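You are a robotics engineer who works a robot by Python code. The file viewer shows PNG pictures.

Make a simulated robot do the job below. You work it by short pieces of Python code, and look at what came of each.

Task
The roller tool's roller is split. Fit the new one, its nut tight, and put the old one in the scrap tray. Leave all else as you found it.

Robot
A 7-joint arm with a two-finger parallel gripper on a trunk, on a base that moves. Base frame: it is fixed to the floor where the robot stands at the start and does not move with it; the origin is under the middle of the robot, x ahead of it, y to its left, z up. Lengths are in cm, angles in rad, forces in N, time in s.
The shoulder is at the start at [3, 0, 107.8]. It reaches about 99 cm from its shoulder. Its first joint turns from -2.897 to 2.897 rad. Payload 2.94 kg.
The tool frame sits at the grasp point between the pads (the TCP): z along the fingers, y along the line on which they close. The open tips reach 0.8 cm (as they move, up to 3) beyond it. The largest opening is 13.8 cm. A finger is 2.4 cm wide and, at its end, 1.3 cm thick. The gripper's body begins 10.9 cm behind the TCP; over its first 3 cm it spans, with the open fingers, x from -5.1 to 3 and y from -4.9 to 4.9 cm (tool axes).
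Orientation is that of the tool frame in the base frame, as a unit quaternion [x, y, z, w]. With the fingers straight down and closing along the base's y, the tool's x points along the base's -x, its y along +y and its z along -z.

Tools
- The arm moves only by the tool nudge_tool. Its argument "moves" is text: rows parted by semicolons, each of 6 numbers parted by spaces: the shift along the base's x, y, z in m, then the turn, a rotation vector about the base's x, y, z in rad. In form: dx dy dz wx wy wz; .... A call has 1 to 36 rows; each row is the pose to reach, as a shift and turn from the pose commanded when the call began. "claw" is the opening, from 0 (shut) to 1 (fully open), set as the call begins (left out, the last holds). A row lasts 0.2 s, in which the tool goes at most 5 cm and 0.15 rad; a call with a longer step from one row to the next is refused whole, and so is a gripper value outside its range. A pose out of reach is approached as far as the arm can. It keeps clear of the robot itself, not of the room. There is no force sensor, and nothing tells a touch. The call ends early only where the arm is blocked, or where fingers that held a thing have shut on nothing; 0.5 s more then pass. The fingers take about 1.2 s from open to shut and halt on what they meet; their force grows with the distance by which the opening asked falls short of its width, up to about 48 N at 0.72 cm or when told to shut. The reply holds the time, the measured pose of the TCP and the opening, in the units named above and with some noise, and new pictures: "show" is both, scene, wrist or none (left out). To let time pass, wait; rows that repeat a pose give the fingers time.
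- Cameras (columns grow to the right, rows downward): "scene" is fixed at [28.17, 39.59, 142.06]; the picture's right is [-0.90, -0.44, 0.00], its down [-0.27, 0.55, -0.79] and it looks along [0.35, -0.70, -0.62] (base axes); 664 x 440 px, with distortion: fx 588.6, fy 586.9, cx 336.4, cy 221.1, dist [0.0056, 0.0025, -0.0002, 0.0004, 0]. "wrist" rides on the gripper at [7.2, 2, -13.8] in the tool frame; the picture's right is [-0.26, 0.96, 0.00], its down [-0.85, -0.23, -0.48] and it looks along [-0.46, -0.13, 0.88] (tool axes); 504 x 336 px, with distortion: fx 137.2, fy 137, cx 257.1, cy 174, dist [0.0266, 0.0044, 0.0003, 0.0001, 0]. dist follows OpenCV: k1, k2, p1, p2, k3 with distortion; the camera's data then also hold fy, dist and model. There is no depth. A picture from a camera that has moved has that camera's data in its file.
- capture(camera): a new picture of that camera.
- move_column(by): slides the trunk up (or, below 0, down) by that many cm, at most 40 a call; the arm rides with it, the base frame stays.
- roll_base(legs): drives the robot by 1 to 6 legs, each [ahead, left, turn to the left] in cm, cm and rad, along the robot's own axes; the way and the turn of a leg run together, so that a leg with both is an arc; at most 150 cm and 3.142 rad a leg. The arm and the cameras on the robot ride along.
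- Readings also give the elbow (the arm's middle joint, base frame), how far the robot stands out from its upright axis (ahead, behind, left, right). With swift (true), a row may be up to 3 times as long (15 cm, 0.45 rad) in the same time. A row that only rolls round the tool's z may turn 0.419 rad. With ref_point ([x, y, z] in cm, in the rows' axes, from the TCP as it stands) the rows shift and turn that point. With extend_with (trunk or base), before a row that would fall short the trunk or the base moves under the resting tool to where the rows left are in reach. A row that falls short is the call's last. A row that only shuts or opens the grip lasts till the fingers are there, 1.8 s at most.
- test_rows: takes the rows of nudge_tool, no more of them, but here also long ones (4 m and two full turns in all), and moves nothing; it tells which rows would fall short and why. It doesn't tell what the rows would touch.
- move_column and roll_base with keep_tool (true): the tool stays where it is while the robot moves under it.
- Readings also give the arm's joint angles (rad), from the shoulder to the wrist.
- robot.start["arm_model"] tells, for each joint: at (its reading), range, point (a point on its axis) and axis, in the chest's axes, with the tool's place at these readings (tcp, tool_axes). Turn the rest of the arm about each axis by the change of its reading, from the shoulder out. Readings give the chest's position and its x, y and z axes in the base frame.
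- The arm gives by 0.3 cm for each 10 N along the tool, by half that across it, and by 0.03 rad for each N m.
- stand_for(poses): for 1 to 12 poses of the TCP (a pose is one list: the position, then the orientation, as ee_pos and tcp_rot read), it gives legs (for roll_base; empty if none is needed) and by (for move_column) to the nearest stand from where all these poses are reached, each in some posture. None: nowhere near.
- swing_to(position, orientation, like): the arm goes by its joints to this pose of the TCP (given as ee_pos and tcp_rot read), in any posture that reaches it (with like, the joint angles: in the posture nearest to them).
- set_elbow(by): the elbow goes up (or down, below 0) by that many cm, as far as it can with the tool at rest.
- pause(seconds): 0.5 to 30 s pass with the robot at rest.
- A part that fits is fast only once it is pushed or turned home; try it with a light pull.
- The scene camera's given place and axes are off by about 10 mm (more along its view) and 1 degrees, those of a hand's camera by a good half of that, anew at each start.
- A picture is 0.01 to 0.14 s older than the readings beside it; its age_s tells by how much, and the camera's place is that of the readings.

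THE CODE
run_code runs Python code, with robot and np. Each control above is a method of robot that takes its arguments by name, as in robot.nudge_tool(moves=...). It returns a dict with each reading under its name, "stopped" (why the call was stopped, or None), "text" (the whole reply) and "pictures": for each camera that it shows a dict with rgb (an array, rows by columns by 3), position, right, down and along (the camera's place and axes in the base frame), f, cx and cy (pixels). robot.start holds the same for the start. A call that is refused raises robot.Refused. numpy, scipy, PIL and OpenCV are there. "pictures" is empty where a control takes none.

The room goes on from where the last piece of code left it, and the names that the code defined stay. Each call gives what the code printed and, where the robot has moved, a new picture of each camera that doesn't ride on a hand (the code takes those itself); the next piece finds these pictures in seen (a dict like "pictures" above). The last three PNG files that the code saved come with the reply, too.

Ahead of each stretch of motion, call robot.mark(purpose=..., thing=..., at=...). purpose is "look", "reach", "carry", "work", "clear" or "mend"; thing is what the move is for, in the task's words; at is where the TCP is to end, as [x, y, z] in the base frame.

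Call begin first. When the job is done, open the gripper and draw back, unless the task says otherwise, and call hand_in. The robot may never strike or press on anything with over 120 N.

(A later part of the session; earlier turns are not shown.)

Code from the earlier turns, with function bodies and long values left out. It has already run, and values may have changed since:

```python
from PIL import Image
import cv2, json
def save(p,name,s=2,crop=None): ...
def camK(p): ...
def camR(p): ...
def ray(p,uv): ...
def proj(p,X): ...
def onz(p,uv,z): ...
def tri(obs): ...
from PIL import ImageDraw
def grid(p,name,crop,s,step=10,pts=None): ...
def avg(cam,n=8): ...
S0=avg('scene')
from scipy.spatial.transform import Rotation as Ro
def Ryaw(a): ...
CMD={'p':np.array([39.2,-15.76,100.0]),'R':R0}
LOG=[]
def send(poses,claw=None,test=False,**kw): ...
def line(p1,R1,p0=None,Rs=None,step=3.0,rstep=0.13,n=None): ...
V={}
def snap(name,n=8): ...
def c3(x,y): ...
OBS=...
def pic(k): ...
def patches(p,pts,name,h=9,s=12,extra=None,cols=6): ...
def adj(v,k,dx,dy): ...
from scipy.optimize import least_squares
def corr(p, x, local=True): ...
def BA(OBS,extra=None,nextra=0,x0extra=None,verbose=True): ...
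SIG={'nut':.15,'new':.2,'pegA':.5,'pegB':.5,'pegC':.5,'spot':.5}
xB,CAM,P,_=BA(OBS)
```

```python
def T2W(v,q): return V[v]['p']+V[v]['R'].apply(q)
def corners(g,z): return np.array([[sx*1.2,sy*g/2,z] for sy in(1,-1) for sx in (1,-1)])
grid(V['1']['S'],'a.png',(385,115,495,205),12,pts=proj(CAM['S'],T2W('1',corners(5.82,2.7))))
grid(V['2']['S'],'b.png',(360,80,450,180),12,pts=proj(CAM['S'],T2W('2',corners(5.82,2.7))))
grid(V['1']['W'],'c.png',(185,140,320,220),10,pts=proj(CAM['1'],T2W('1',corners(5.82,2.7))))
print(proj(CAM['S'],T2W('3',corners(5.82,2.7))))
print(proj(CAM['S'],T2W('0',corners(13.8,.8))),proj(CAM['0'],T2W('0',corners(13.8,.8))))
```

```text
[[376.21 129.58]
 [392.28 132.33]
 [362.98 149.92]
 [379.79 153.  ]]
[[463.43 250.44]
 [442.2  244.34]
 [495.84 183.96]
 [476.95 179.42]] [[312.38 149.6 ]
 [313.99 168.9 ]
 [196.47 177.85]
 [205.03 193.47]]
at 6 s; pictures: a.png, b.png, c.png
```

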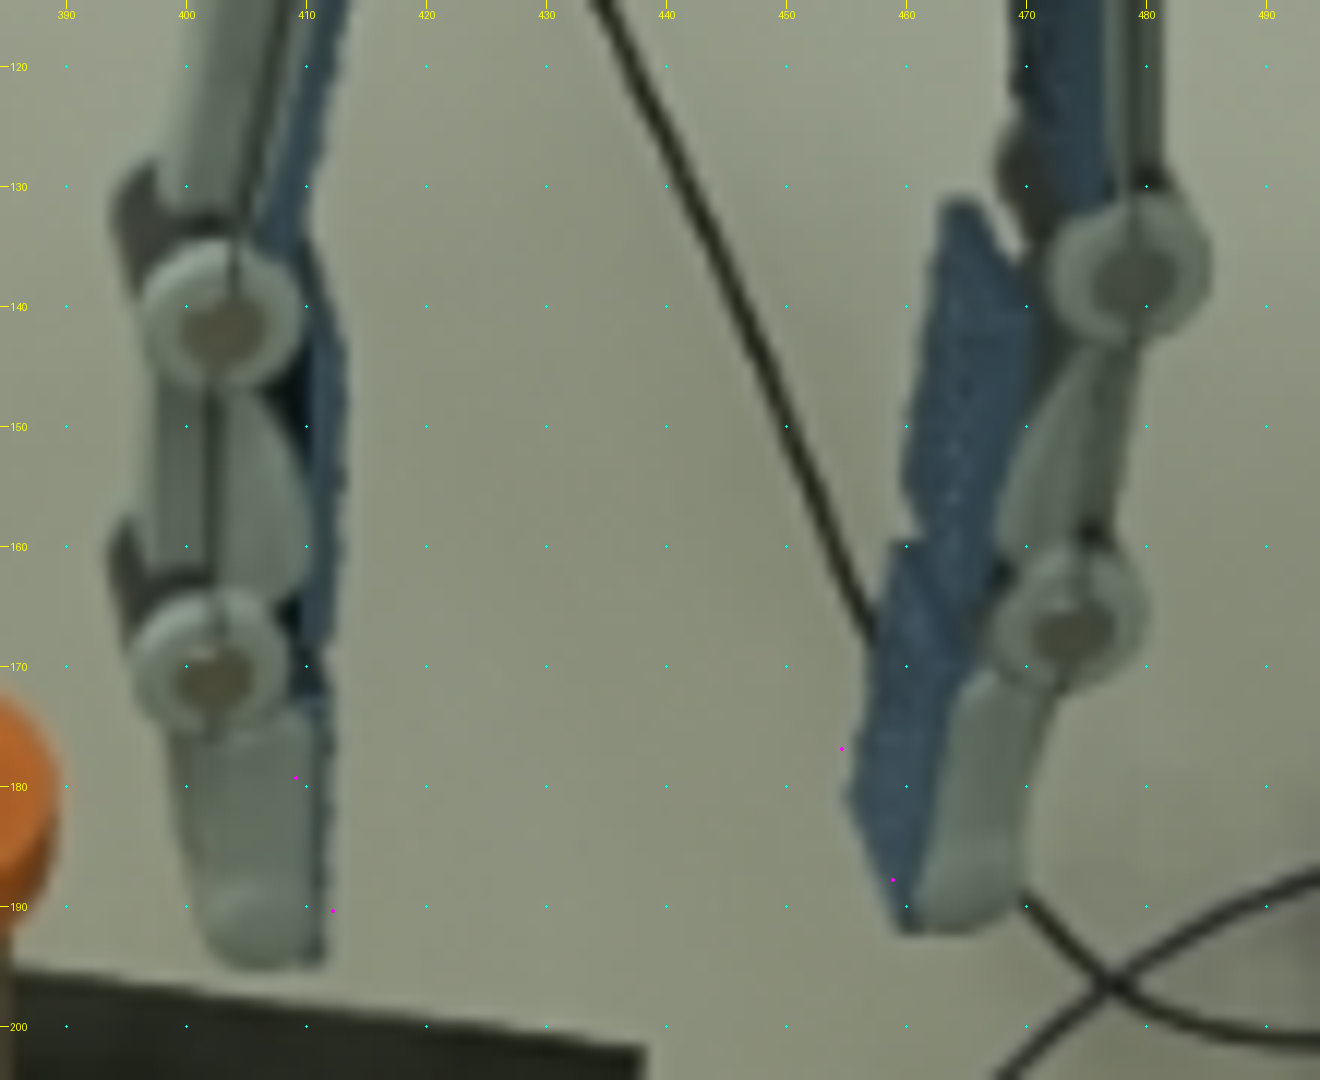

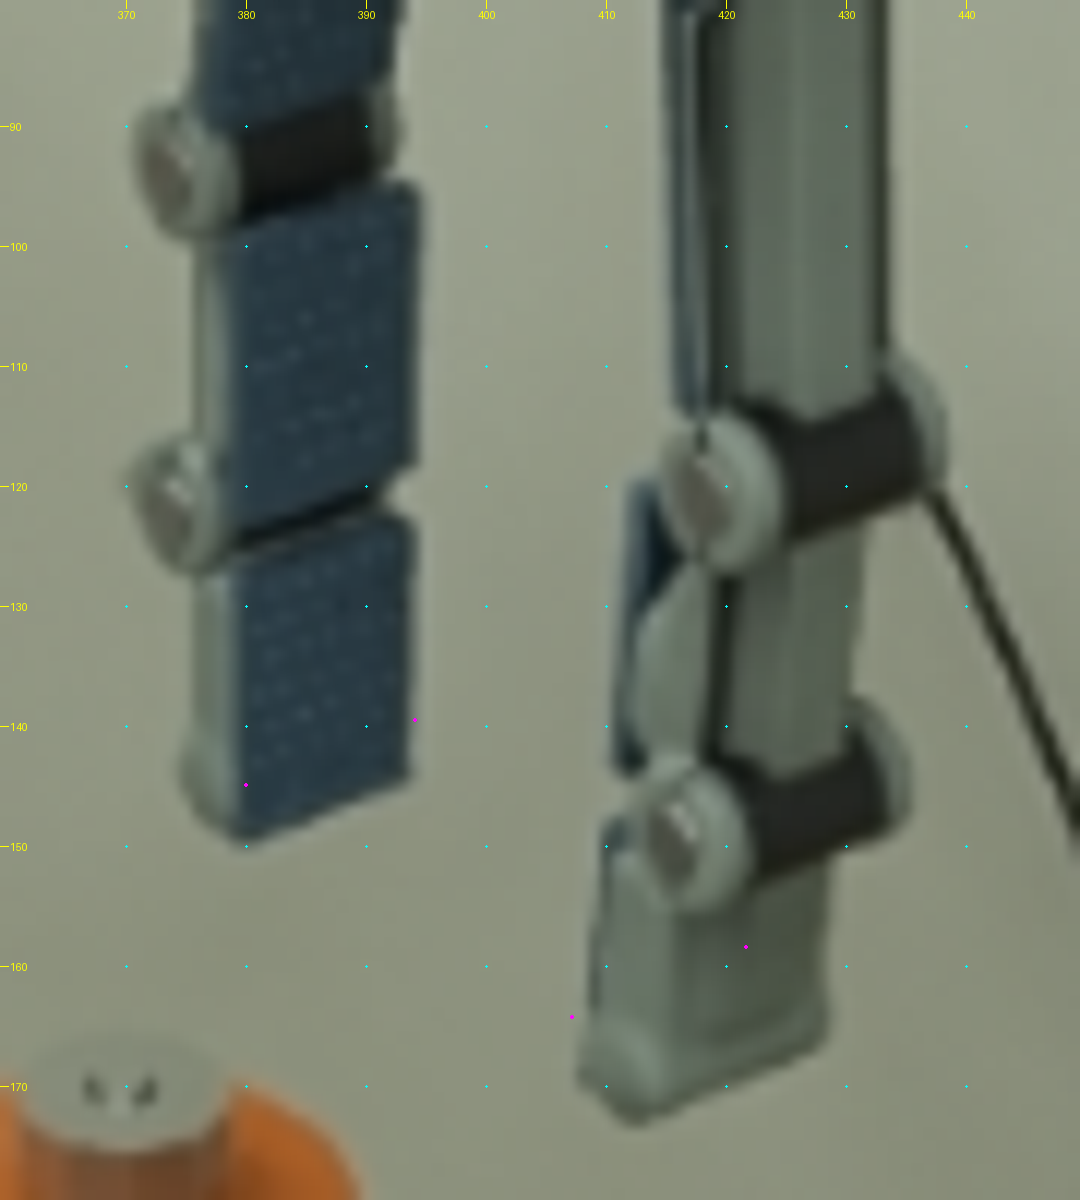

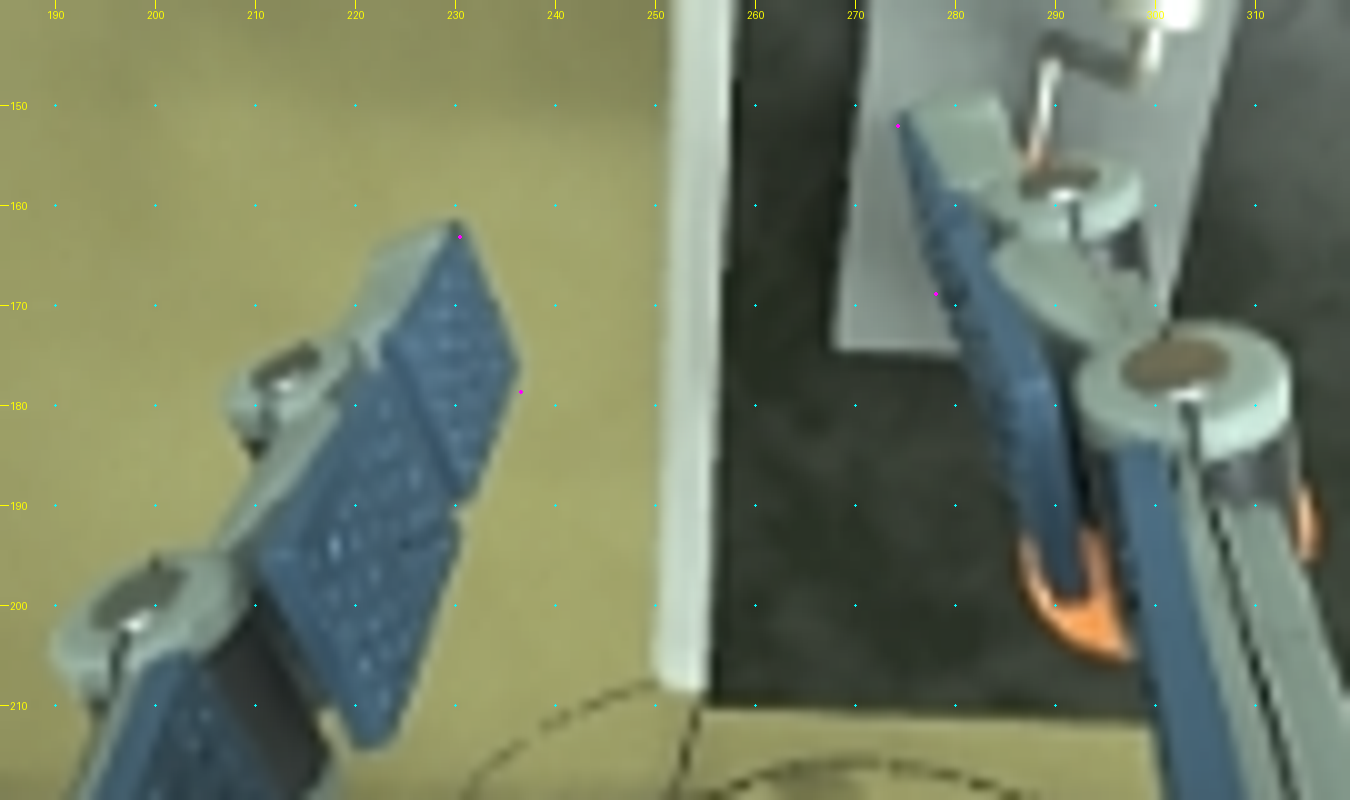

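```python
def ortho(M):
    U,_,Vt=np.linalg.svd(M);return U@Vt
MR=ortho(np.array([[-0.2616,0.9651,0],[-0.8491,-0.2303,-0.4753],[-0.4589,-0.124,0.8798]])); MP=np.array([7.2,2.0,-13.77])
def toolpose(v):
    d=V[v];W=d['W'];r=d['r']
    Rc=Ro.from_matrix(ortho(camR(W)).T@MR); pc=W['position']-Rc.apply(MP)
    Rr=Ro.from_quat(r['tcp_rot']);pr=np.array(r['ee_pos'])
    return pc,Rc,pr,Rr
for v in V:
    pc,Rc,pr,Rr=toolpose(v); print(v,pc-V[v]['p'],pr-V[v]['p'],(Rc*V[v]['R'].inv()).as_rotvec().round(4).tolist(),(Rr*V[v]['R'].inv()).as_rotvec().round(4).tolist())
def wcam(v,p,R,xm):
    q=dict(V[v]['W']);q['position']=p+R.apply(MP);q['right'],q['down'],q['along']=MR@R.as_matrix().T
    return corr(q,xm)
def meanpose(v):
    pc,Rc,pr,Rr=toolpose(v);d=V[v]
    return (pc+pr+d['p'])/3, Ro.from_rotvec(((Rc*d['R'].inv()).as_rotvec()+(Rr*d['R'].inv()).as_rotvec())*.45)*d['R']
FO=[('S','1','c1',1,1,(411.7,195)),('S','1','c1',1,-1,(459.3,192.3)),('S','1','c1',-1,-1,(455,181)),('S','2','c1',1,1,(380.3,150)),('S','2','c1',-1,1,(393.8,144.3)),('S','3','c1',-1,1,(392.3,136.6)),
('W','1','c1',1,1,(274.4,150.8)),('W','1','c1',1,-1,(230.7,161.3)),('W','1','c1',-1,-1,(236.4,176.3)),
('S','0','c0',1,-1,(496.3,187.3)),('W','0','c0',1,1,(311.6,148)),('W','0','c0',-1,1,(313,166.5)),
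('S','1','ju',1,1,(403,141.8)),('S','1','ju',1,-1,(478.9,137.7)),('S','2','ju',1,1,(373.6,94)),('S','2','ju',1,-1,(417.7,120.8)),('W','1','ju',1,1,(302,176.2)),('W','1','ju',1,-1,(198.3,199.4)),
('S','1','jl',1,1,(402.3,171)),('S','1','jl',1,-1,(473.7,167.2)),('S','2','jl',1,1,(373.6,122)),('S','2','jl',1,-1,(415.6,149.3)),('W','1','jl',1,1,(290.4,157.5)),('W','1','jl',1,-1,(212.9,176.5))]
F0={'c1':[1.15,2.91,2.8],'c0':[1.15,6.9,.8],'ju':[1.4,4.3,-4.5],'jl':[1.4,4.2,-.5]}
def BA2(verbose=True):
    names=sorted({k for v in OBS.values() for k in v}); names=[n for n in names if sum(n in v for v in OBS.values())>1]
    views=sorted({v for v in OBS if v!='S'}|{f[1] for f in FO});nv=len(views);fn=list(F0)
    X0=np.array([tri([(pic(v),OBS[v][n]) for v in OBS if n in OBS[v]])[0] for n in names])
    mp={v:meanpose(v) for v in views}
    def unpack(x):
        cams={'S':corr(S0,x[:6])};T={}
        for i,v in enumerate(views):
            T[v]=(mp[v][0]+x[12+6*i:15+6*i],Ro.from_rotvec(x[15+6*i:18+6*i])*mp[v][1]); cams[v]=wcam(v,*T[v],x[6:12])
        a=12+6*nv;b=a+3*len(names)
        return cams,T,dict(zip(names,x[a:b].reshape(-1,3))),dict(zip(fn,x[b:].reshape(-1,3)))
    def res(x):
        cams,T,P,F=unpack(x);r=[x[:3]/np.array([.8,.8,1.2]),x[3:6]/.014,x[6:9]/.5,x[9:12]/.009]
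        for i in range(nv): r+=[x[12+6*i:15+6*i]/.04,x[15+6*i:18+6*i]/.0015]
        for v in OBS:
            ks=[k for k in OBS[v] if k in P]
            r.append(((proj(cams[v],[P[k] for k in ks])-np.array([OBS[v][k] for k in ks]))/np.array([SIG.get(k,.25) for k in ks])[:,None]).ravel())
        for g in (['base_nr','base_nl','base_fr','base_fl'],['board_nr','board_nl','board_fr','board_fl'],['p_ni','p_no','p_fo','p_fi'],['pegA','pegB','pegC'],['sheet_l','sheet_r'],['mat_nl','mat_nr']):
            z=np.array([P[k][2] for k in g]); r.append((z-z.mean())/.03)
        for c,v,n,sx,sy,uv in FO:
            r.append((proj(cams['S' if c=='S' else v],T[v][0]+T[v][1].apply(F[n]*[sx,sy,1]))[0]-uv)/(.4 if n[0]=='c' else .25))
        r.append([(F['c0'][2]-.77)/.05,(F['c0'][0]-F['c1'][0])/.02,(F['c0'][1]-6.92)/.05,(F['c1'][1]-2.93)/.05])
        return np.concatenate(r)
    x0=np.concatenate([np.zeros(12+6*nv),X0.ravel(),np.array([F0[k] for k in fn]).ravel()])
    s=least_squares(res,x0,loss='soft_l1',f_scale=2,x_scale='jac')
    cams,T,P,F=unpack(s.x); sd=np.sqrt(np.diag(np.linalg.pinv(s.jac.T@s.jac)))
    if verbose:
        print('cost',s.cost,len(s.fun)-len(s.x));print('scene',s.x[:6].round(4).tolist(),sd[:6].round(3).tolist());print('wrist',s.x[6:12].round(4).tolist(),sd[6:12].round(3).tolist())
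        for i,n in enumerate(names): print(n,P[n],sd[12+6*nv+3*i:15+6*nv+3*i],{v:round(float(np.linalg.norm(proj(cams[v],P[n])[0]-OBS[v][n])),1) for v in OBS if n in OBS[v]})
        print(F); print(s.fun[-4-2*len(FO):].round(1))
        for v in views: print(v,T[v][0]-V[v]['p'],(T[v][1]*V[v]['R'].inv()).as_rotvec().round(4).tolist())
    return s.x,cams,T,P,F
xB,CAM,TP,P,F=BA2()
```

```text
0 [ 0.01 -0.03 -0.1 ] [ 0.    0.04 -0.05] [0.0002, -0.0001, -0.0] [-0.002, 0.0, 0.0]
1 [ 0.   -0.12 -0.04] [ 0.   -0.03  0.1 ] [0.001, 0.0007, -0.002] [0.002, 0.0035, 0.0]
2 [-0.06 -0.03 -0.15] [-0.14  0.02 -0.07] [0.0012, 0.0066, -0.0004] [0.0015, 0.0055, -0.0016]
3 [ 0.04 -0.06 -0.23] [ 0.04 -0.08  0.  ] [0.0015, 0.0027, -0.0024] [-0.0001, 0.002, 0.0004]
cost 33.54572286447271 141
scene [-0.3084, -0.2259, 0.237, -0.0081, -0.0102, 0.0181] [0.144, 0.126, 0.267, 0.001, 0.002, 0.001]
wrist [0.46, 0.0972, -0.3315, 0.0071, -0.0077, -0.0046] [0.022, 0.043, 0.098, 0.001, 0.001, 0.002]
base_fl [58.18 -6.77 74.92] [0.06 0.07 0.13] {'S': 0.2, '2': 0.2, '3': 0.2}
base_fr [ 63.11 -30.17  74.93] [0.07 0.07 0.13] {'S': 0.1, '2': 0.1, '3': 0.1}
base_nl [47.45 -8.99 74.93] [0.05 0.06 0.13] {'S': 0.2, '0': 0.2, '1': 0.4}
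base_nr [ 52.37 -32.43  74.93] [0.05 0.07 0.13] {'S': 0.1, '0': 0.1, '1': 0.1, '3': 0.2}
board_fl [58.26 15.89 74.43] [0.1  0.16 0.14] {'0': 0.3, '3': 0.2}
board_fr [61.89 -0.59 74.41] [0.08 0.09 0.14] {'0': 0.2, '1': 0.2, '2': 0.2, '3': 0.4}
board_nl [41.61 12.37 74.42] [0.08 0.14 0.14] {'0': 0.3, '2': 0.4, '3': 0.2}
board_nr [45.2  -4.21 74.42] [0.05 0.07 0.13] {'S': 0.1, '0': 0.2, '1': 0.2, '2': 0.3}
cap4 [ 88.52 -21.33  91.99] [0.18 0.11 0.13] {'S': 0.0, '1': 0.0}
fa [ 81.83 -24.02  79.61] [0.14 0.09 0.15] {'S': 0.1, '0': 0.2, '1': 0.1, '2': 0.0}
mat_nl [36.7  21.17 73.56] [0.1  0.19 0.17] {'0': 0.3, '2': 0.1, '3': 0.2}
mat_nr [ 52.42 -50.29  73.57] [0.08 0.14 0.17] {'S': 0.1, '1': 0.1, '3': 0.1}
new [55.69  8.84 88.45] [0.07 0.11 0.1 ] {'S': 0.1, '3': 0.2}
nut [ 56.71 -26.44  94.25] [0.04 0.03 0.09] {'S': 0.1, '0': 0.0, '2': 0.1, '3': 0.0}
p_fi [57.07 -8.53 88.75] [0.05 0.06 0.1 ] {'S': 0.1, '0': 0.2, '1': 0.1, '2': 0.2}
p_fo [56.82 -7.48 88.74] [0.05 0.06 0.09] {'S': 0.1, '0': 0.2, '1': 0.3, '2': 0.3, '3': 0.4}
p_ni [ 49.32 -10.11  88.75] [0.04 0.05 0.1 ] {'S': 0.2, '0': 0.2, '2': 0.1}
p_no [49.07 -9.04 88.75] [0.04 0.06 0.1 ] {'S': 0.1, '0': 0.2, '1': 0.2}
pegA [48.76  0.62 74.64] [0.07 0.1  0.14] {'S': 0.1, '1': 0.4, '2': 0.2}
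pegB [57.29  1.47 74.64] [0.08 0.1  0.14] {'S': 0.1, '1': 0.6, '2': 0.2, '3': 0.3}
pegC [47.08  8.48 74.64] [0.1  0.13 0.14] {'0': 0.4, '2': 0.1, '3': 0.2}
sheet_l [72.3  12.71 73.98] [0.12 0.14 0.14] {'S': 0.1, '3': 0.1}
sheet_r [ 79.4  -28.96  73.96] [0.13 0.09 0.15] {'S': 0.2, '0': 0.1, '1': 0.3, '2': 0.3}
spot [ 100.47 -129.75   40.52] [1.49 3.6  2.34] {'S': 0.1, '2': 0.2}
{'c1': array([1.19, 2.96, 2.92]), 'c0': array([1.19, 6.93, 0.77]), 'ju': array([ 1.31,  4.39, -4.79]), 'jl': array([ 1.31,  4.31, -0.77])}
[-0.5 -0.5 -0.3 -0.3 -0.1  0.7 -1.2 -0.3  0.2  0.5 -0.8 -0.1 -0.7 -0.6
  0.2  0.6  0.5  0.6 -0.8 -0.5 -0.5 -0.7  0.1  0.3  0.7  0.1 -0.1  0.9
  0.1 -0.7  0.4  0.   0.2  0.2 -0.1 -0.1 -0.4 -0.5  0.7 -0.4 -0.1 -0.5
 -0.8  1.3 -0.3  0.6  0.6 -0.4  0.1 -0.1  0.3  0.7]
0 [-0.   -0.01 -0.05] [-0.0013, -0.0009, -0.0005]
1 [ 0.02 -0.04  0.02] [0.0016, 0.0028, -0.0024]
2 [-0.06  0.   -0.08] [0.0014, 0.0059, 0.0011]
3 [ 0.01 -0.05 -0.06] [0.0007, 0.0017, -0.0007]
at 6 s; pictures: none, as the robot has not moved
```

```python
from scipy.ndimage import map_coordinates
def Sc(p): return corr(p,xB[:6])
def Wc(v): return wcam(v,*meanpose(v),xB[6:12])
def circ(c,z,r,n=40): 
    a=np.linspace(0,2*np.pi,n,endpoint=False);return np.c_[c[0]+r*np.cos(a),c[1]+r*np.sin(a),np.full(n,z)]
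def sample(p,X):
    uv=proj(p,X.reshape(-1,3)); return np.stack([map_coordinates(p['rgb'][...,c].astype(float),[uv[:,1],uv[:,0]],order=3,mode='nearest') for c in range(3)],-1).reshape(X.shape)
def topview(p,c,z,h=2,n=400,rings=()):
    g=np.linspace(-h,h,n);X=np.stack([c[0]+g[None,:]+0*g[:,None],c[1]-g[:,None]+0*g[None,:],np.full((n,n),z)],-1)
    im=Image.fromarray(sample(p,X).clip(0,255).astype(np.uint8));d=ImageDraw.Draw(im)
    for r in rings:
        for a in np.arange(0,360,10):
            x=n/2+r/h*n/2*np.cos(np.radians(a));y=n/2-r/h*n/2*np.sin(np.radians(a));d.ellipse([x-1,y-1,x+1,y+1],fill=(0,0,255) if a%90 else (255,0,0))
    d.ellipse([n/2-1,n/2-1,n/2+1,n/2+1],fill=(255,0,0))
    return np.array(im)
AX=P['nut'][:2].copy();ZN=P['nut'][2]
Image.fromarray(np.hstack([topview(CAM[v],AX,ZN,rings=(1.3,.4)) for v in '23S'])).save('a.png')
for v in '23':
    a=np.radians(np.arange(0,360,3));rr=np.linspace(.8,1.8,101)
    X=np.stack([AX[0]+rr[None]*np.cos(a[:,None]),AX[1]+rr[None]*np.sin(a[:,None]),np.full((len(a),101),ZN)],-1)
    c=sample(CAM[v],X);b=c[...,2];b=(b-b[:,-5:].mean(1,keepdims=True))/(b[:,:5].mean(1,keepdims=True)-b[:,-5:].mean(1,keepdims=True));re=.8+b.mean(1)
    L=(c@[.3,.59,.11])[:,40:62].mean(1)
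    print(v,re.mean(),[(k,round(abs((re*np.exp(1j*k*a)).mean())*2,3),round(abs((L*np.exp(1j*k*a)).mean())*2,2),round(np.degrees(np.angle((L*np.exp(1j*k*a)).mean()))/k,1)) for k in (1,8,10,12,16)])
def zat(p,uv,c,r,near=True):
    o,d=ray(p,uv);h=np.linalg.norm(d[:2]);t=((np.array(c)-o[:2])@d[:2]/h+(-r if near else r))/h;return (o+d*t)[2]
def rad(p,uv,c):
    o,d=ray(p,uv);u=d[:2]/np.linalg.norm(d[:2]);w=np.array(c)-o[:2];return u[0]*w[1]-u[1]*w[0]
S=CAM['S']
print('cap r',rad(S,(349.6,182),AX),rad(S,(389.3,182),AX),'roller r',rad(S,(353,200),AX),rad(S,(385.4,200),AX),rad(S,(353.4,247),AX),rad(S,(383.6,247),AX),'low cap',rad(S,(350.5,254),AX),rad(S,(386.3,256),AX))
print('nut top/bottom',zat(S,(369.5,175.2),AX,1.3),zat(S,(369.5,181.4),AX,1.3),'cap top/bot',zat(S,(369.5,190.5),AX,2.9),zat(S,(369.5,196.5),AX,2.9),'roller bottom',zat(S,(368.5,264.6),AX,2.4),'low cap',zat(S,(368.5,267),AX,2.9),zat(S,(368.5,272.2),AX,2.9))
print('new r',rad(S,(225.5,383),P['new'][:2]),rad(S,(270,378),P['new'][:2]),rad(S,(238,438),P['new'][:2]),rad(S,(278.7,438),P['new'][:2]),'hole',rad(S,(243.7,380),P['new'][:2]),rad(S,(251.8,379.5),P['new'][:2]))
```

```text
2 1.3050659053988432 [(1, np.float64(0.011), np.float64(6.46), np.float64(41.7)), (8, np.float64(0.007), np.float64(1.48), np.float64(21.8)), (10, np.float64(0.02), np.float64(6.9), np.float64(10.9)), (12, np.float64(0.002), np.float64(1.52), np.float64(-3.3)), (16, np.float64(0.002), np.float64(0.69), np.float64(-8.2))]
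3 1.3110036957490934 [(1, np.float64(0.034), np.float64(21.66), np.float64(99.2)), (8, np.float64(0.003), np.float64(0.86), np.float64(5.1)), (10, np.float64(0.018), np.float64(7.18), np.float64(11.3)), (12, np.float64(0.002), np.float64(0.16), np.float64(11.5)), (16, np.float64(0.002), np.float64(0.52), np.float64(9.4))]
cap r -2.9304521471299942 2.9196910461322645 roller r -2.4373512710434326 2.4522787524907272 -2.399970301133603 2.4604655365647723 low cap -2.87639641298248 2.9555241542251594
nut top/bottom 94.27553228633538 93.18925645936314 cap top/bot 92.71250590908957 91.64373032148742 roller bottom 77.74152224475371 low cap 77.68436316441507 76.54094616766302
new r -2.3763067011088204 2.4150441141257843 -2.376120340490637 2.390304189198993 hole -0.42521131308910753 0.43917146334880997
at 6 s; pictures: a.png
```

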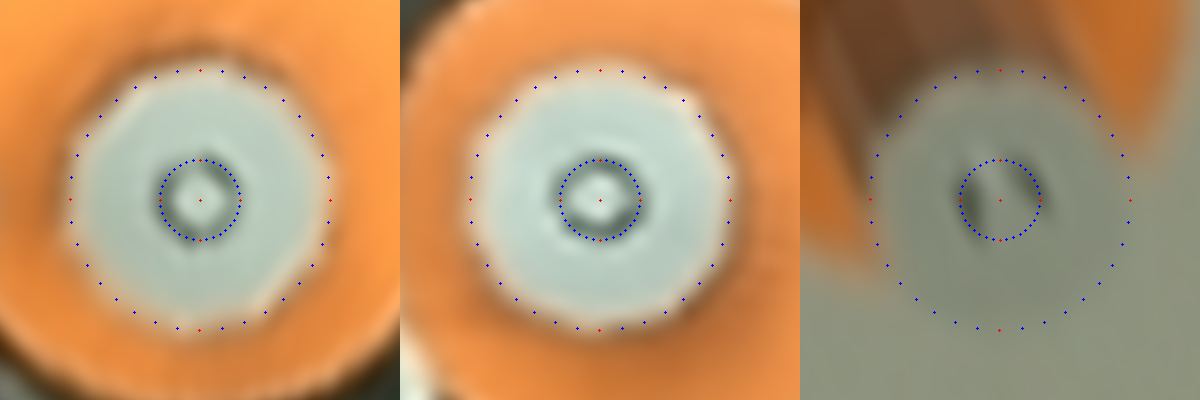

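```python
YAW=-3.578
robot.mark(purpose='reach',thing='nut',at=[56.71,-26.42,96.15])
pa=line([56.71,-26.42,98.6],Ryaw(YAW),n=4); pa+=line([56.71,-26.42,96.15],Ryaw(YAW),*pa[-1],n=3)
send(pa,claw=0.30); snap('4')
def show(v,wc=(190,120,330,230),sc=(330,110,420,220),name='a.png',s=6):
    a=Image.fromarray(V[v]['W']['rgb']).crop(wc);b=Image.fromarray(V[v]['S']['rgb']).crop(sc)
    a=a.resize((a.width*s,a.height*s),Image.BICUBIC);b=b.resize((b.width*s,b.height*s),Image.BICUBIC)
    o=Image.new('RGB',(a.width+b.width,max(a.height,b.height)));o.paste(a,(0,0));o.paste(b,(a.width,0));o.save(name)
def rep(v):
    pc,Rc,pr,Rr=toolpose(v); print(v,'cam-derived',pc-V[v]['p'],(Rc*V[v]['R'].inv()).as_rotvec().round(4).tolist(),'read',pr-V[v]['p'],(Rr*V[v]['R'].inv()).as_rotvec().round(4).tolist())
show('4');rep('4')
Image.fromarray(topview(Wc('4'),AX,ZN,h=3,n=600,rings=(1.3,.4))).save('b.png')
```

```text
t 7.8 cmd [ 56.71 -26.42  96.15] err [ 0.05 -0.08 -0.04] rot err [-0.002, 0.0, 0.001] gap 4.15 q [0.084, 0.799, -0.665, 1.234, 0.48, 1.262, 2.834] trunk [-29.8, 15.5]  
4 cam-derived [ 0.08  0.11 -0.01] [0.0009, 0.0001, 0.0029] read [ 0.05 -0.08 -0.04] [-0.002, 0.0004, 0.0008]
at 8 s; pictures: scene, a.png, b.png
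```

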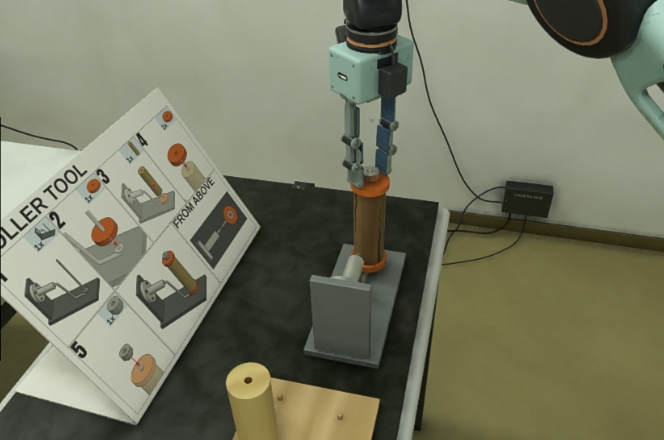

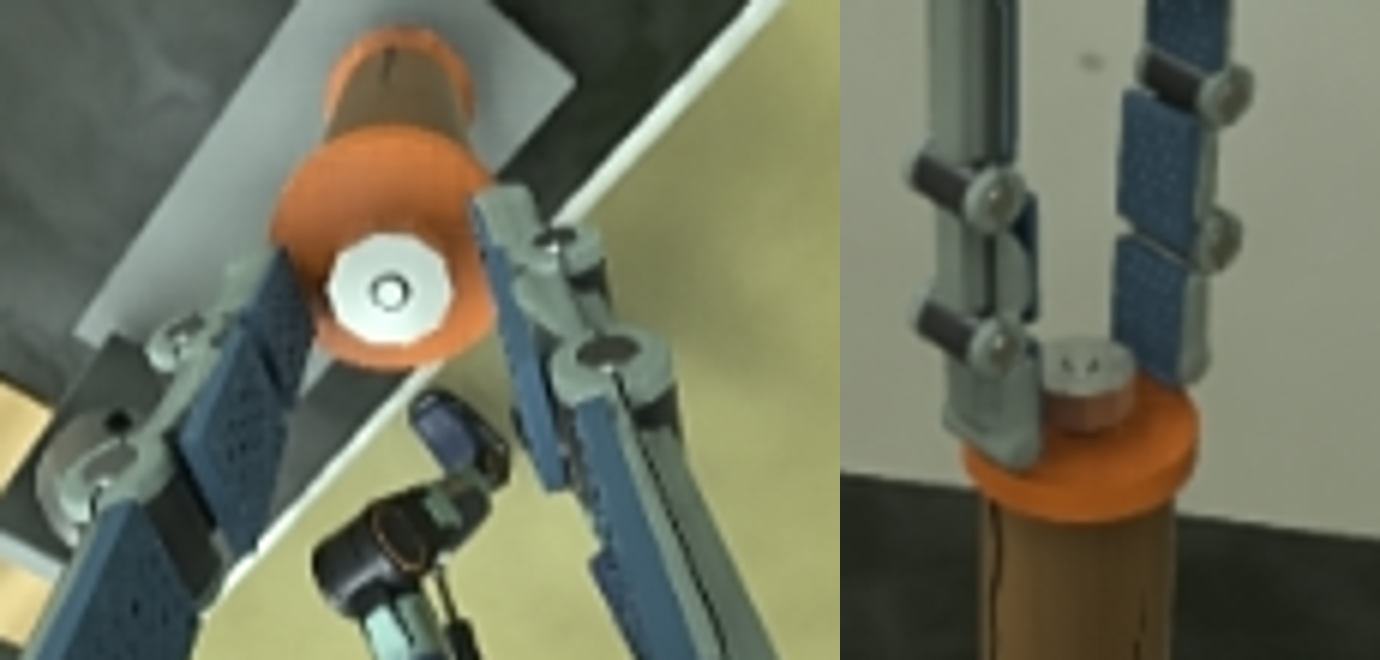

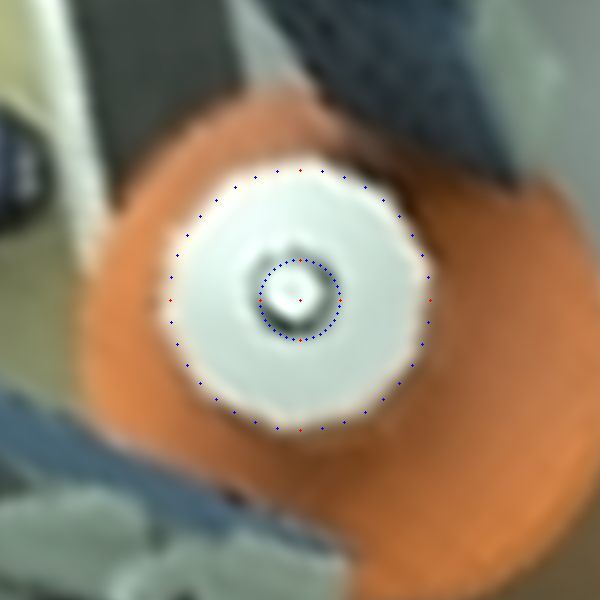

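```python
def send(poses,claw=None,test=False,**kw):
    rows=[];prev=np.zeros(3)
    for p,R in poses:
        d=(np.array(p,float)-CMD['p'])/100; w=(R*CMD['R'].inv()).as_rotvec();n=np.linalg.norm(w)
        if n>1e-6:
            w=min([w+k*2*np.pi*w/n for k in(-1,0,1)],key=lambda c:np.linalg.norm(c-prev))
        prev=w
        rows.append(' '.join('%.6f'%v for v in list(d)+list(w)))
    if test: return robot.test_rows(moves='; '.join(rows))['text']
    if claw is not None: kw['claw']=claw
    r=robot.nudge_tool(moves='; '.join(rows),**kw)
    CMD['p']=np.array(poses[-1][0],float);CMD['R']=poses[-1][1]
    e=(Ro.from_quat(r['tcp_rot'])*CMD['R'].inv()).as_rotvec()
    print('t',r['time_s'],'cmd',CMD['p'],'err',np.array(r['ee_pos'])-CMD['p'],'rot err',e.round(3).tolist(),'gap',r['finger_gap'],'q',r['joint angles'],'trunk',r['trunk travel left (down, up)'],'STOP' if r['stopped'] else '',r['stopped'] or '')
    LOG.append((CMD['p'].copy(),CMD['R'],r))
    if r['stopped']: print(r['text']); raise RuntimeError('stopped')
    return r
def grip(c): return send([(CMD['p'],CMD['R'])],claw=c)
def turn(da,dz=0,rs=.3,dxy=(0,0),**kw):
    global YAW
    n=int(np.ceil(abs(da)/rs));p=CMD['p'].copy();y=YAW;YAW+=da
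    return send([(p+np.array([dxy[0],dxy[1],dz])*i/n,Ryaw(y+da*i/n)) for i in range(1,n+1)],**kw)
send([([56.67,-26.40,96.12],CMD['R'])],claw=0.0); snap('5')
robot.mark(purpose='work',thing='nut',at=[56.67,-26.40,96.3])
turn(1.257,0.04,rs=.18); snap('6')
show('5');show('6',name='b.png');rep('5');rep('6')
```

```text
t 8.8 cmd [ 56.67 -26.4   96.12] err [ 0.09 -0.13 -0.01] rot err [-0.002, 0.0, 0.003] gap 2.67 q [0.084, 0.799, -0.665, 1.234, 0.48, 1.262, 2.834] trunk [-29.8, 15.5]  
t 10.6 cmd [ 56.67 -26.4   96.16] err [-0.04 -0.02  0.03] rot err [-0.005, 0.002, -0.002] gap 2.45 q [0.218, 0.74, -0.41, 1.239, 0.286, 1.218, 1.693] trunk [-29.8, 15.5]  
5 cam-derived [0.13 0.07 0.03] [0.0006, -0.0002, 0.0033] read [ 0.09 -0.13 -0.01] [-0.002, 0.0004, 0.0032]
6 cam-derived [ 0.13 -0.07 -0.12] [-0.005, 0.0011, -0.0031] read [-0.04 -0.02  0.03] [-0.0053, 0.0021, -0.0016]
at 11 s; pictures: scene, a.png, b.png
```

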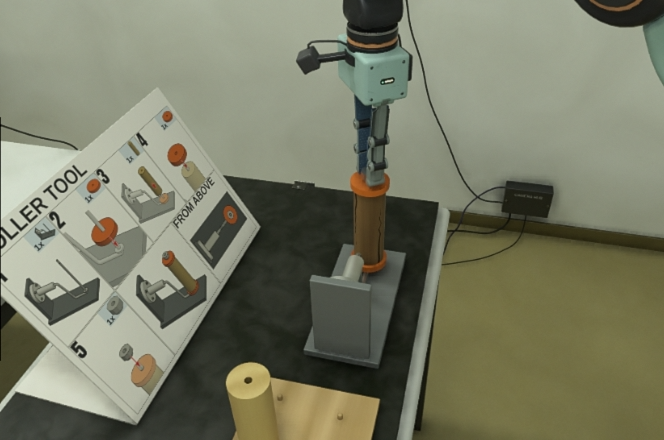

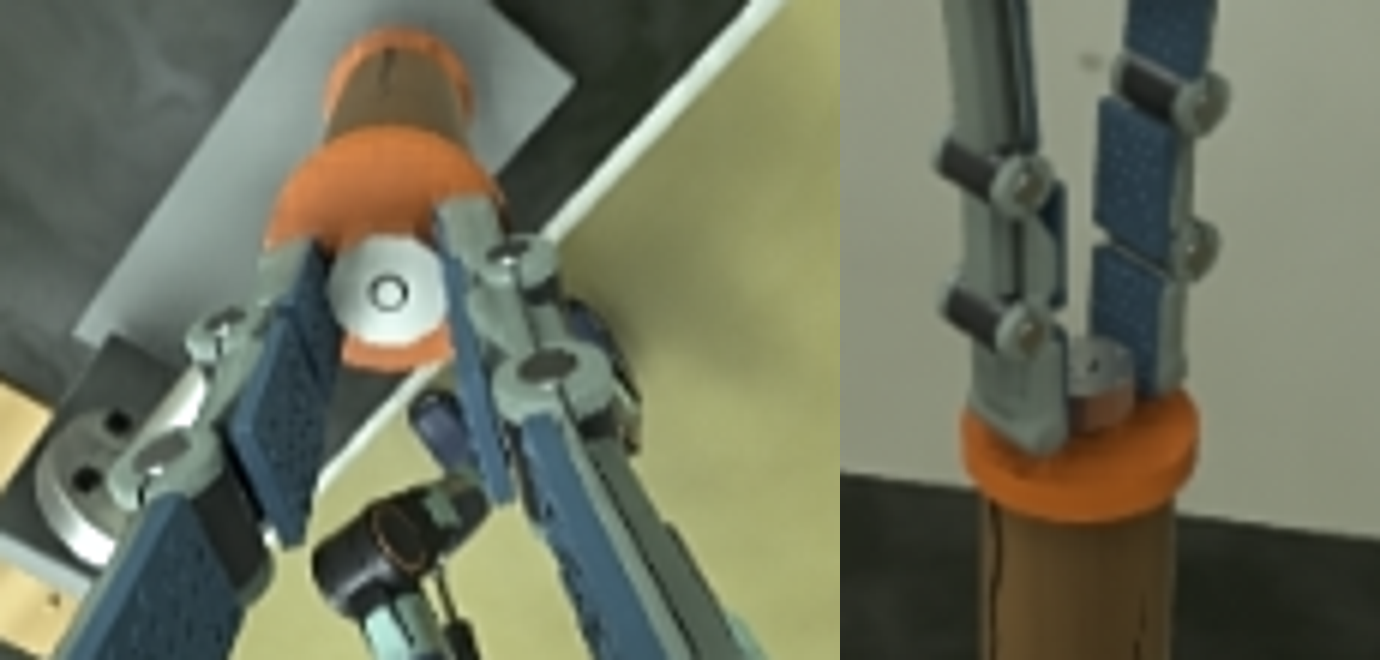

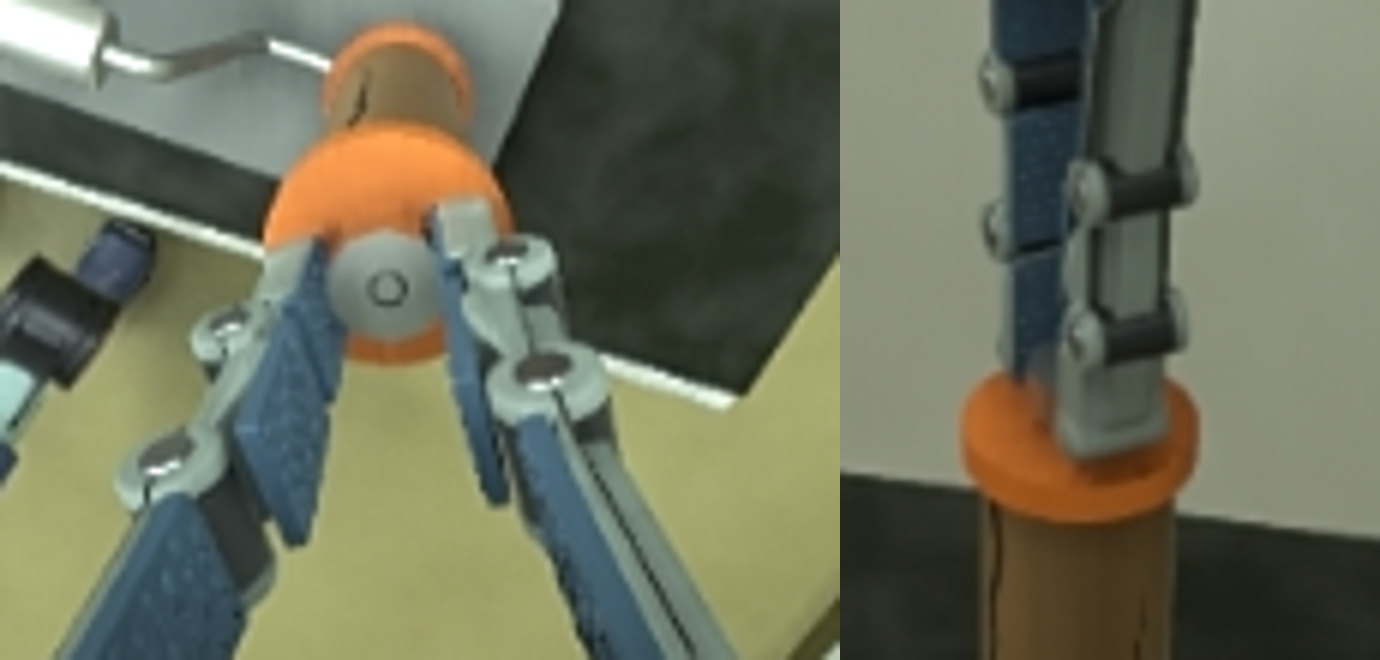

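```python
def Wt(v):
    return wcam(v,np.zeros(3),Ro.identity(),xB[6:12])
def nutfit(v,z=1.87,c=(0,0),r=1.35):
    p=Wt(v);a=np.radians(np.r_[np.arange(-54,55,2),np.arange(126,235,2)]);c=np.array(c,float)
    for it in range(3):
        rr=np.linspace(r-.35,r+.35,71)
        X=np.stack([c[0]+rr[None]*np.cos(a[:,None]),c[1]+rr[None]*np.sin(a[:,None]),np.full((len(a),71),z)],-1)
        col=sample(p,X);b=col[...,2];b=(b-b[:,-5:].mean(1,keepdims=True))/(b[:,:5].mean(1,keepdims=True)-b[:,-5:].mean(1,keepdims=True));re=rr[0]+.7*b.mean(1)
        A=np.c_[np.ones(len(a)),np.cos(a),np.sin(a),np.cos(10*a),np.sin(10*a)];k=np.linalg.lstsq(A,re,rcond=None)[0];c+=k[1:3]
    return c,round(k[0],3),round(np.hypot(k[3],k[4]),3),round(np.degrees(np.arctan2(k[4],k[3]))/10,1)
for v in '456': print(v,nutfit(v))
Image.fromarray(np.hstack([topview(Wt(v),(0,0),1.87,h=2.2,n=480,rings=(1.3,)) for v in '456'])).save('a.png')
```

```text
4 (array([-0.08,  0.03]), np.float64(1.33), np.float64(0.024), np.float64(0.6))
5 (array([-0.11,  0.  ]), np.float64(1.307), np.float64(0.034), np.float64(-1.1))
6 (array([0.05, 0.27]), np.float64(1.4), np.float64(0.117), np.float64(-15.4))
at 11 s; pictures: a.png
```

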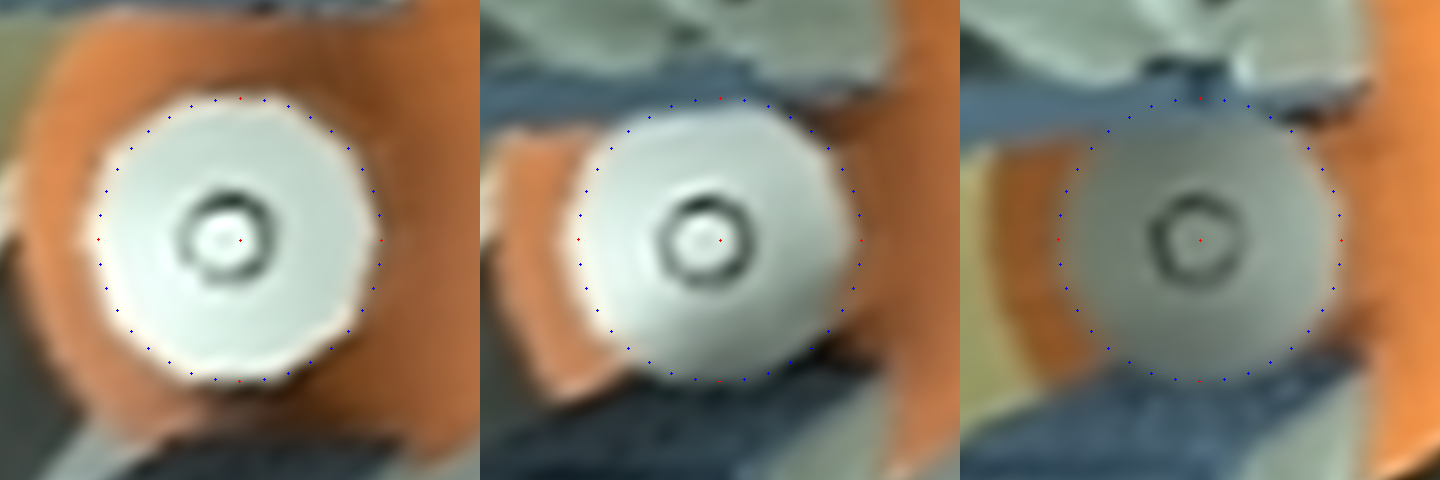

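```python
turn(4.398,0.2,rs=.3); snap('7')
show('7');rep('7');print(LOG[-1][2]['text'])
Image.fromarray(np.hstack([topview(Wt(v),(0,0),1.87,h=2.2,n=480,rings=(1.3,)) for v in '567'])).save('b.png')
grid(V['7']['S'],'c.png',(340,145,400,205),14)
```

```text
t 14.0 cmd [ 56.67 -26.4   96.36] err [ 0.   -0.09 -0.16] rot err [0.004, 0.002, -0.001] gap 2.45 q [0.74, 0.756, 0.49, 1.236, -0.347, 1.236, -2.327] trunk [-29.8, 15.5]  
7 cam-derived [ 0.08 -0.05 -0.13] [0.0041, 0.0011, -0.0006] read [ 0.   -0.09 -0.16] [0.0038, 0.0024, -0.0015]
time_s: 14.0
ee_pos: [56.67, -26.49, 96.2]
tcp_rot: [0.861, -0.508, -0.002, -0.001]
finger_gap: 2.45
joint angles: [0.74, 0.756, 0.49, 1.236, -0.347, 1.236, -2.327]
elbow: [23.83, -16.73, 132.08]
joints allow a turn about the tool's z of: [5.934, -0.873]
trunk travel left (down, up): [-29.8, 15.5]
robot x, y, heading: [0.03, 0.02, -0.003]
stands out: [62.3, 28.3, 28.3, 35.8]
chest position: [0.06, -0.02, 107.91]
chest axes: [[1.0, 0.0001, -0.0004], [-0.0001, 1.0, 0.0], [0.0004, 0.0, 1.0]]
at 14 s; pictures: scene, a.png, b.png, c.png
```

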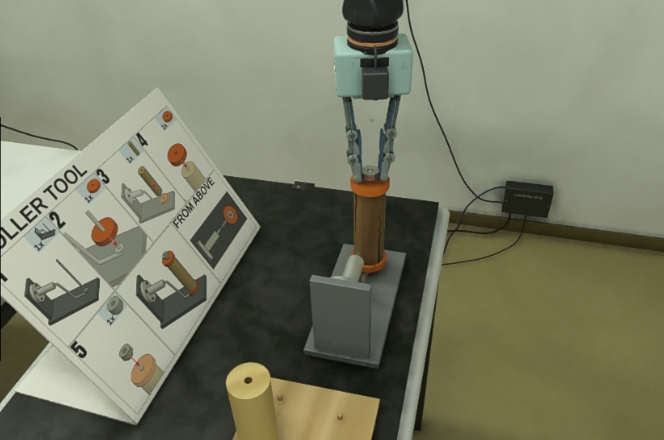

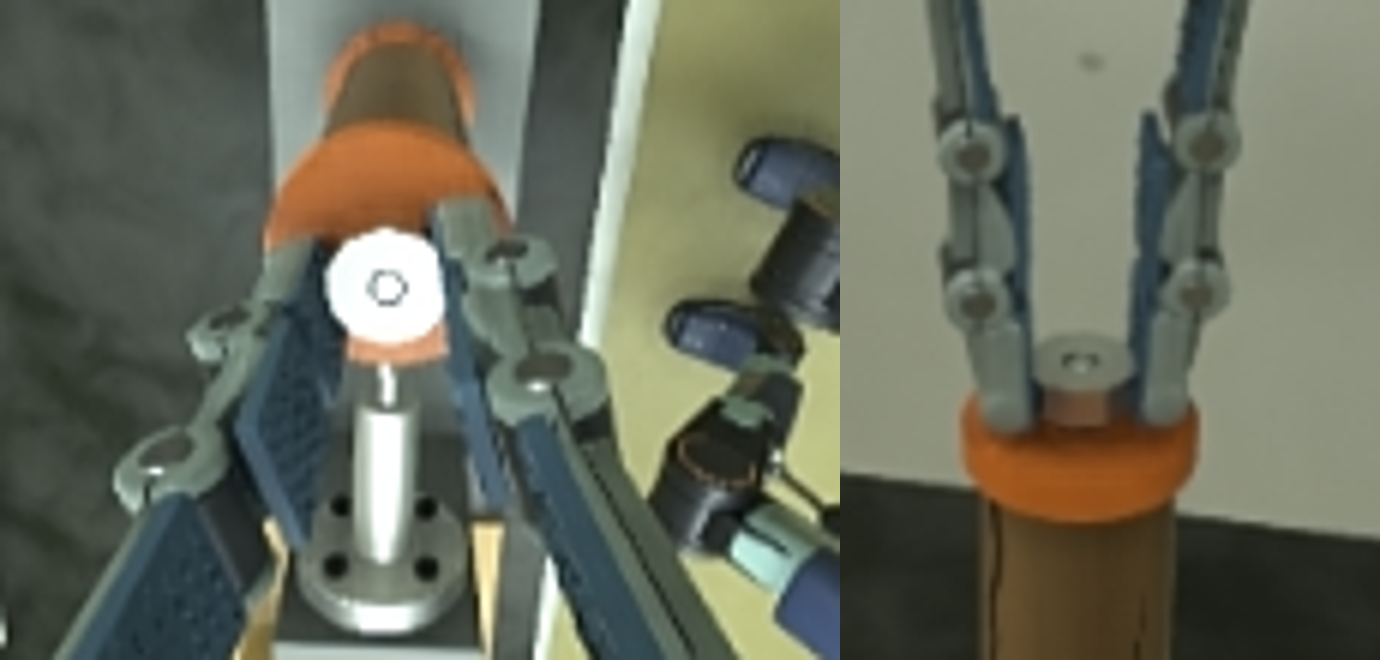

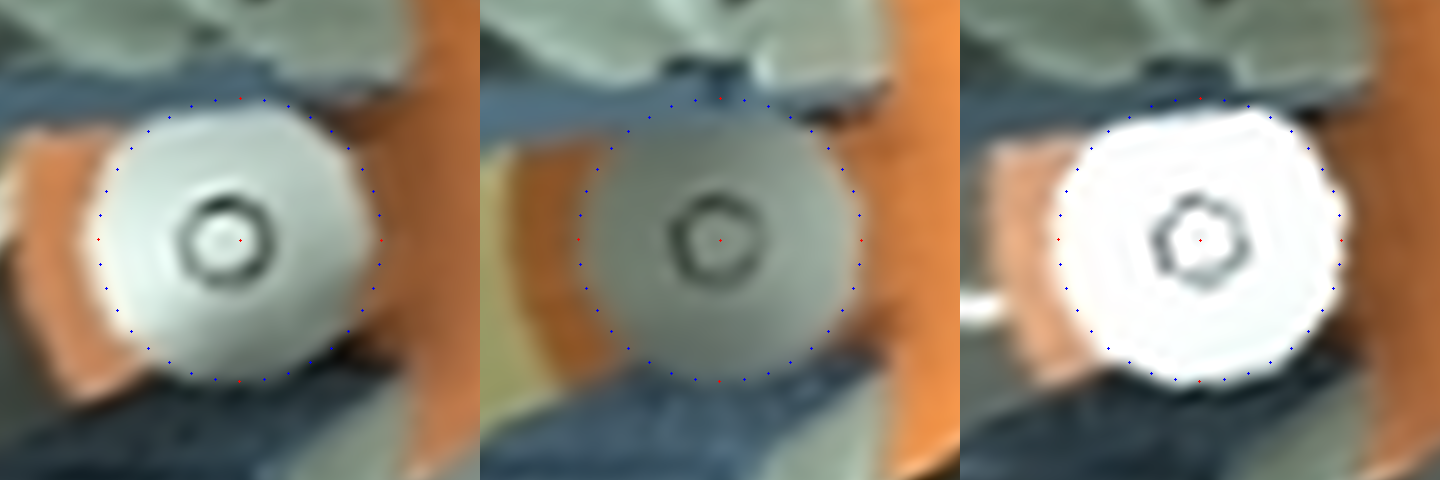

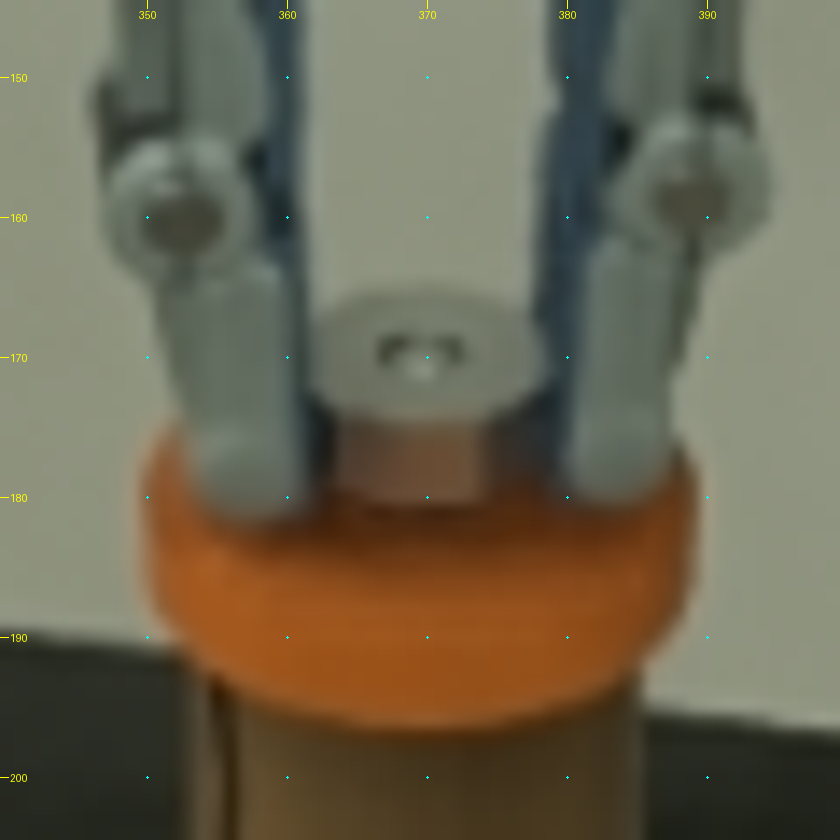

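```python
turn(0.628,0.06,rs=.3); snap('8'); rep('8')
TOT=6.283
def strip(vs,name='c.png',crop=(350,155,390,200),s=8):
    ims=[]
    for v in vs:
        grid(V[v]['S'],'/tmp/t.png',crop,s,step=5);ims.append(np.array(Image.open('/tmp/t.png')))
    Image.fromarray(np.hstack(ims)).save(name)
strip(['0','7','8'],s=11)
print(LOG[-1][2]['joints allow a turn about the tool\'s z of'])
```

```text
t 15.0 cmd [ 56.67 -26.4   96.42] err [ 0.  -0.1 -0.2] rot err [0.001, 0.004, 0.001] gap 2.45 q [0.819, 0.792, 0.644, 1.234, -0.464, 1.264, -2.887] trunk [-29.8, 15.5]  
8 cam-derived [ 0.13  0.01 -0.33] [0.0014, 0.004, -0.0017] read [ 0.  -0.1 -0.2] [0.0009, 0.0039, 0.001]
[6.283, -0.175]
at 15 s; pictures: scene, t.png, c.png
```

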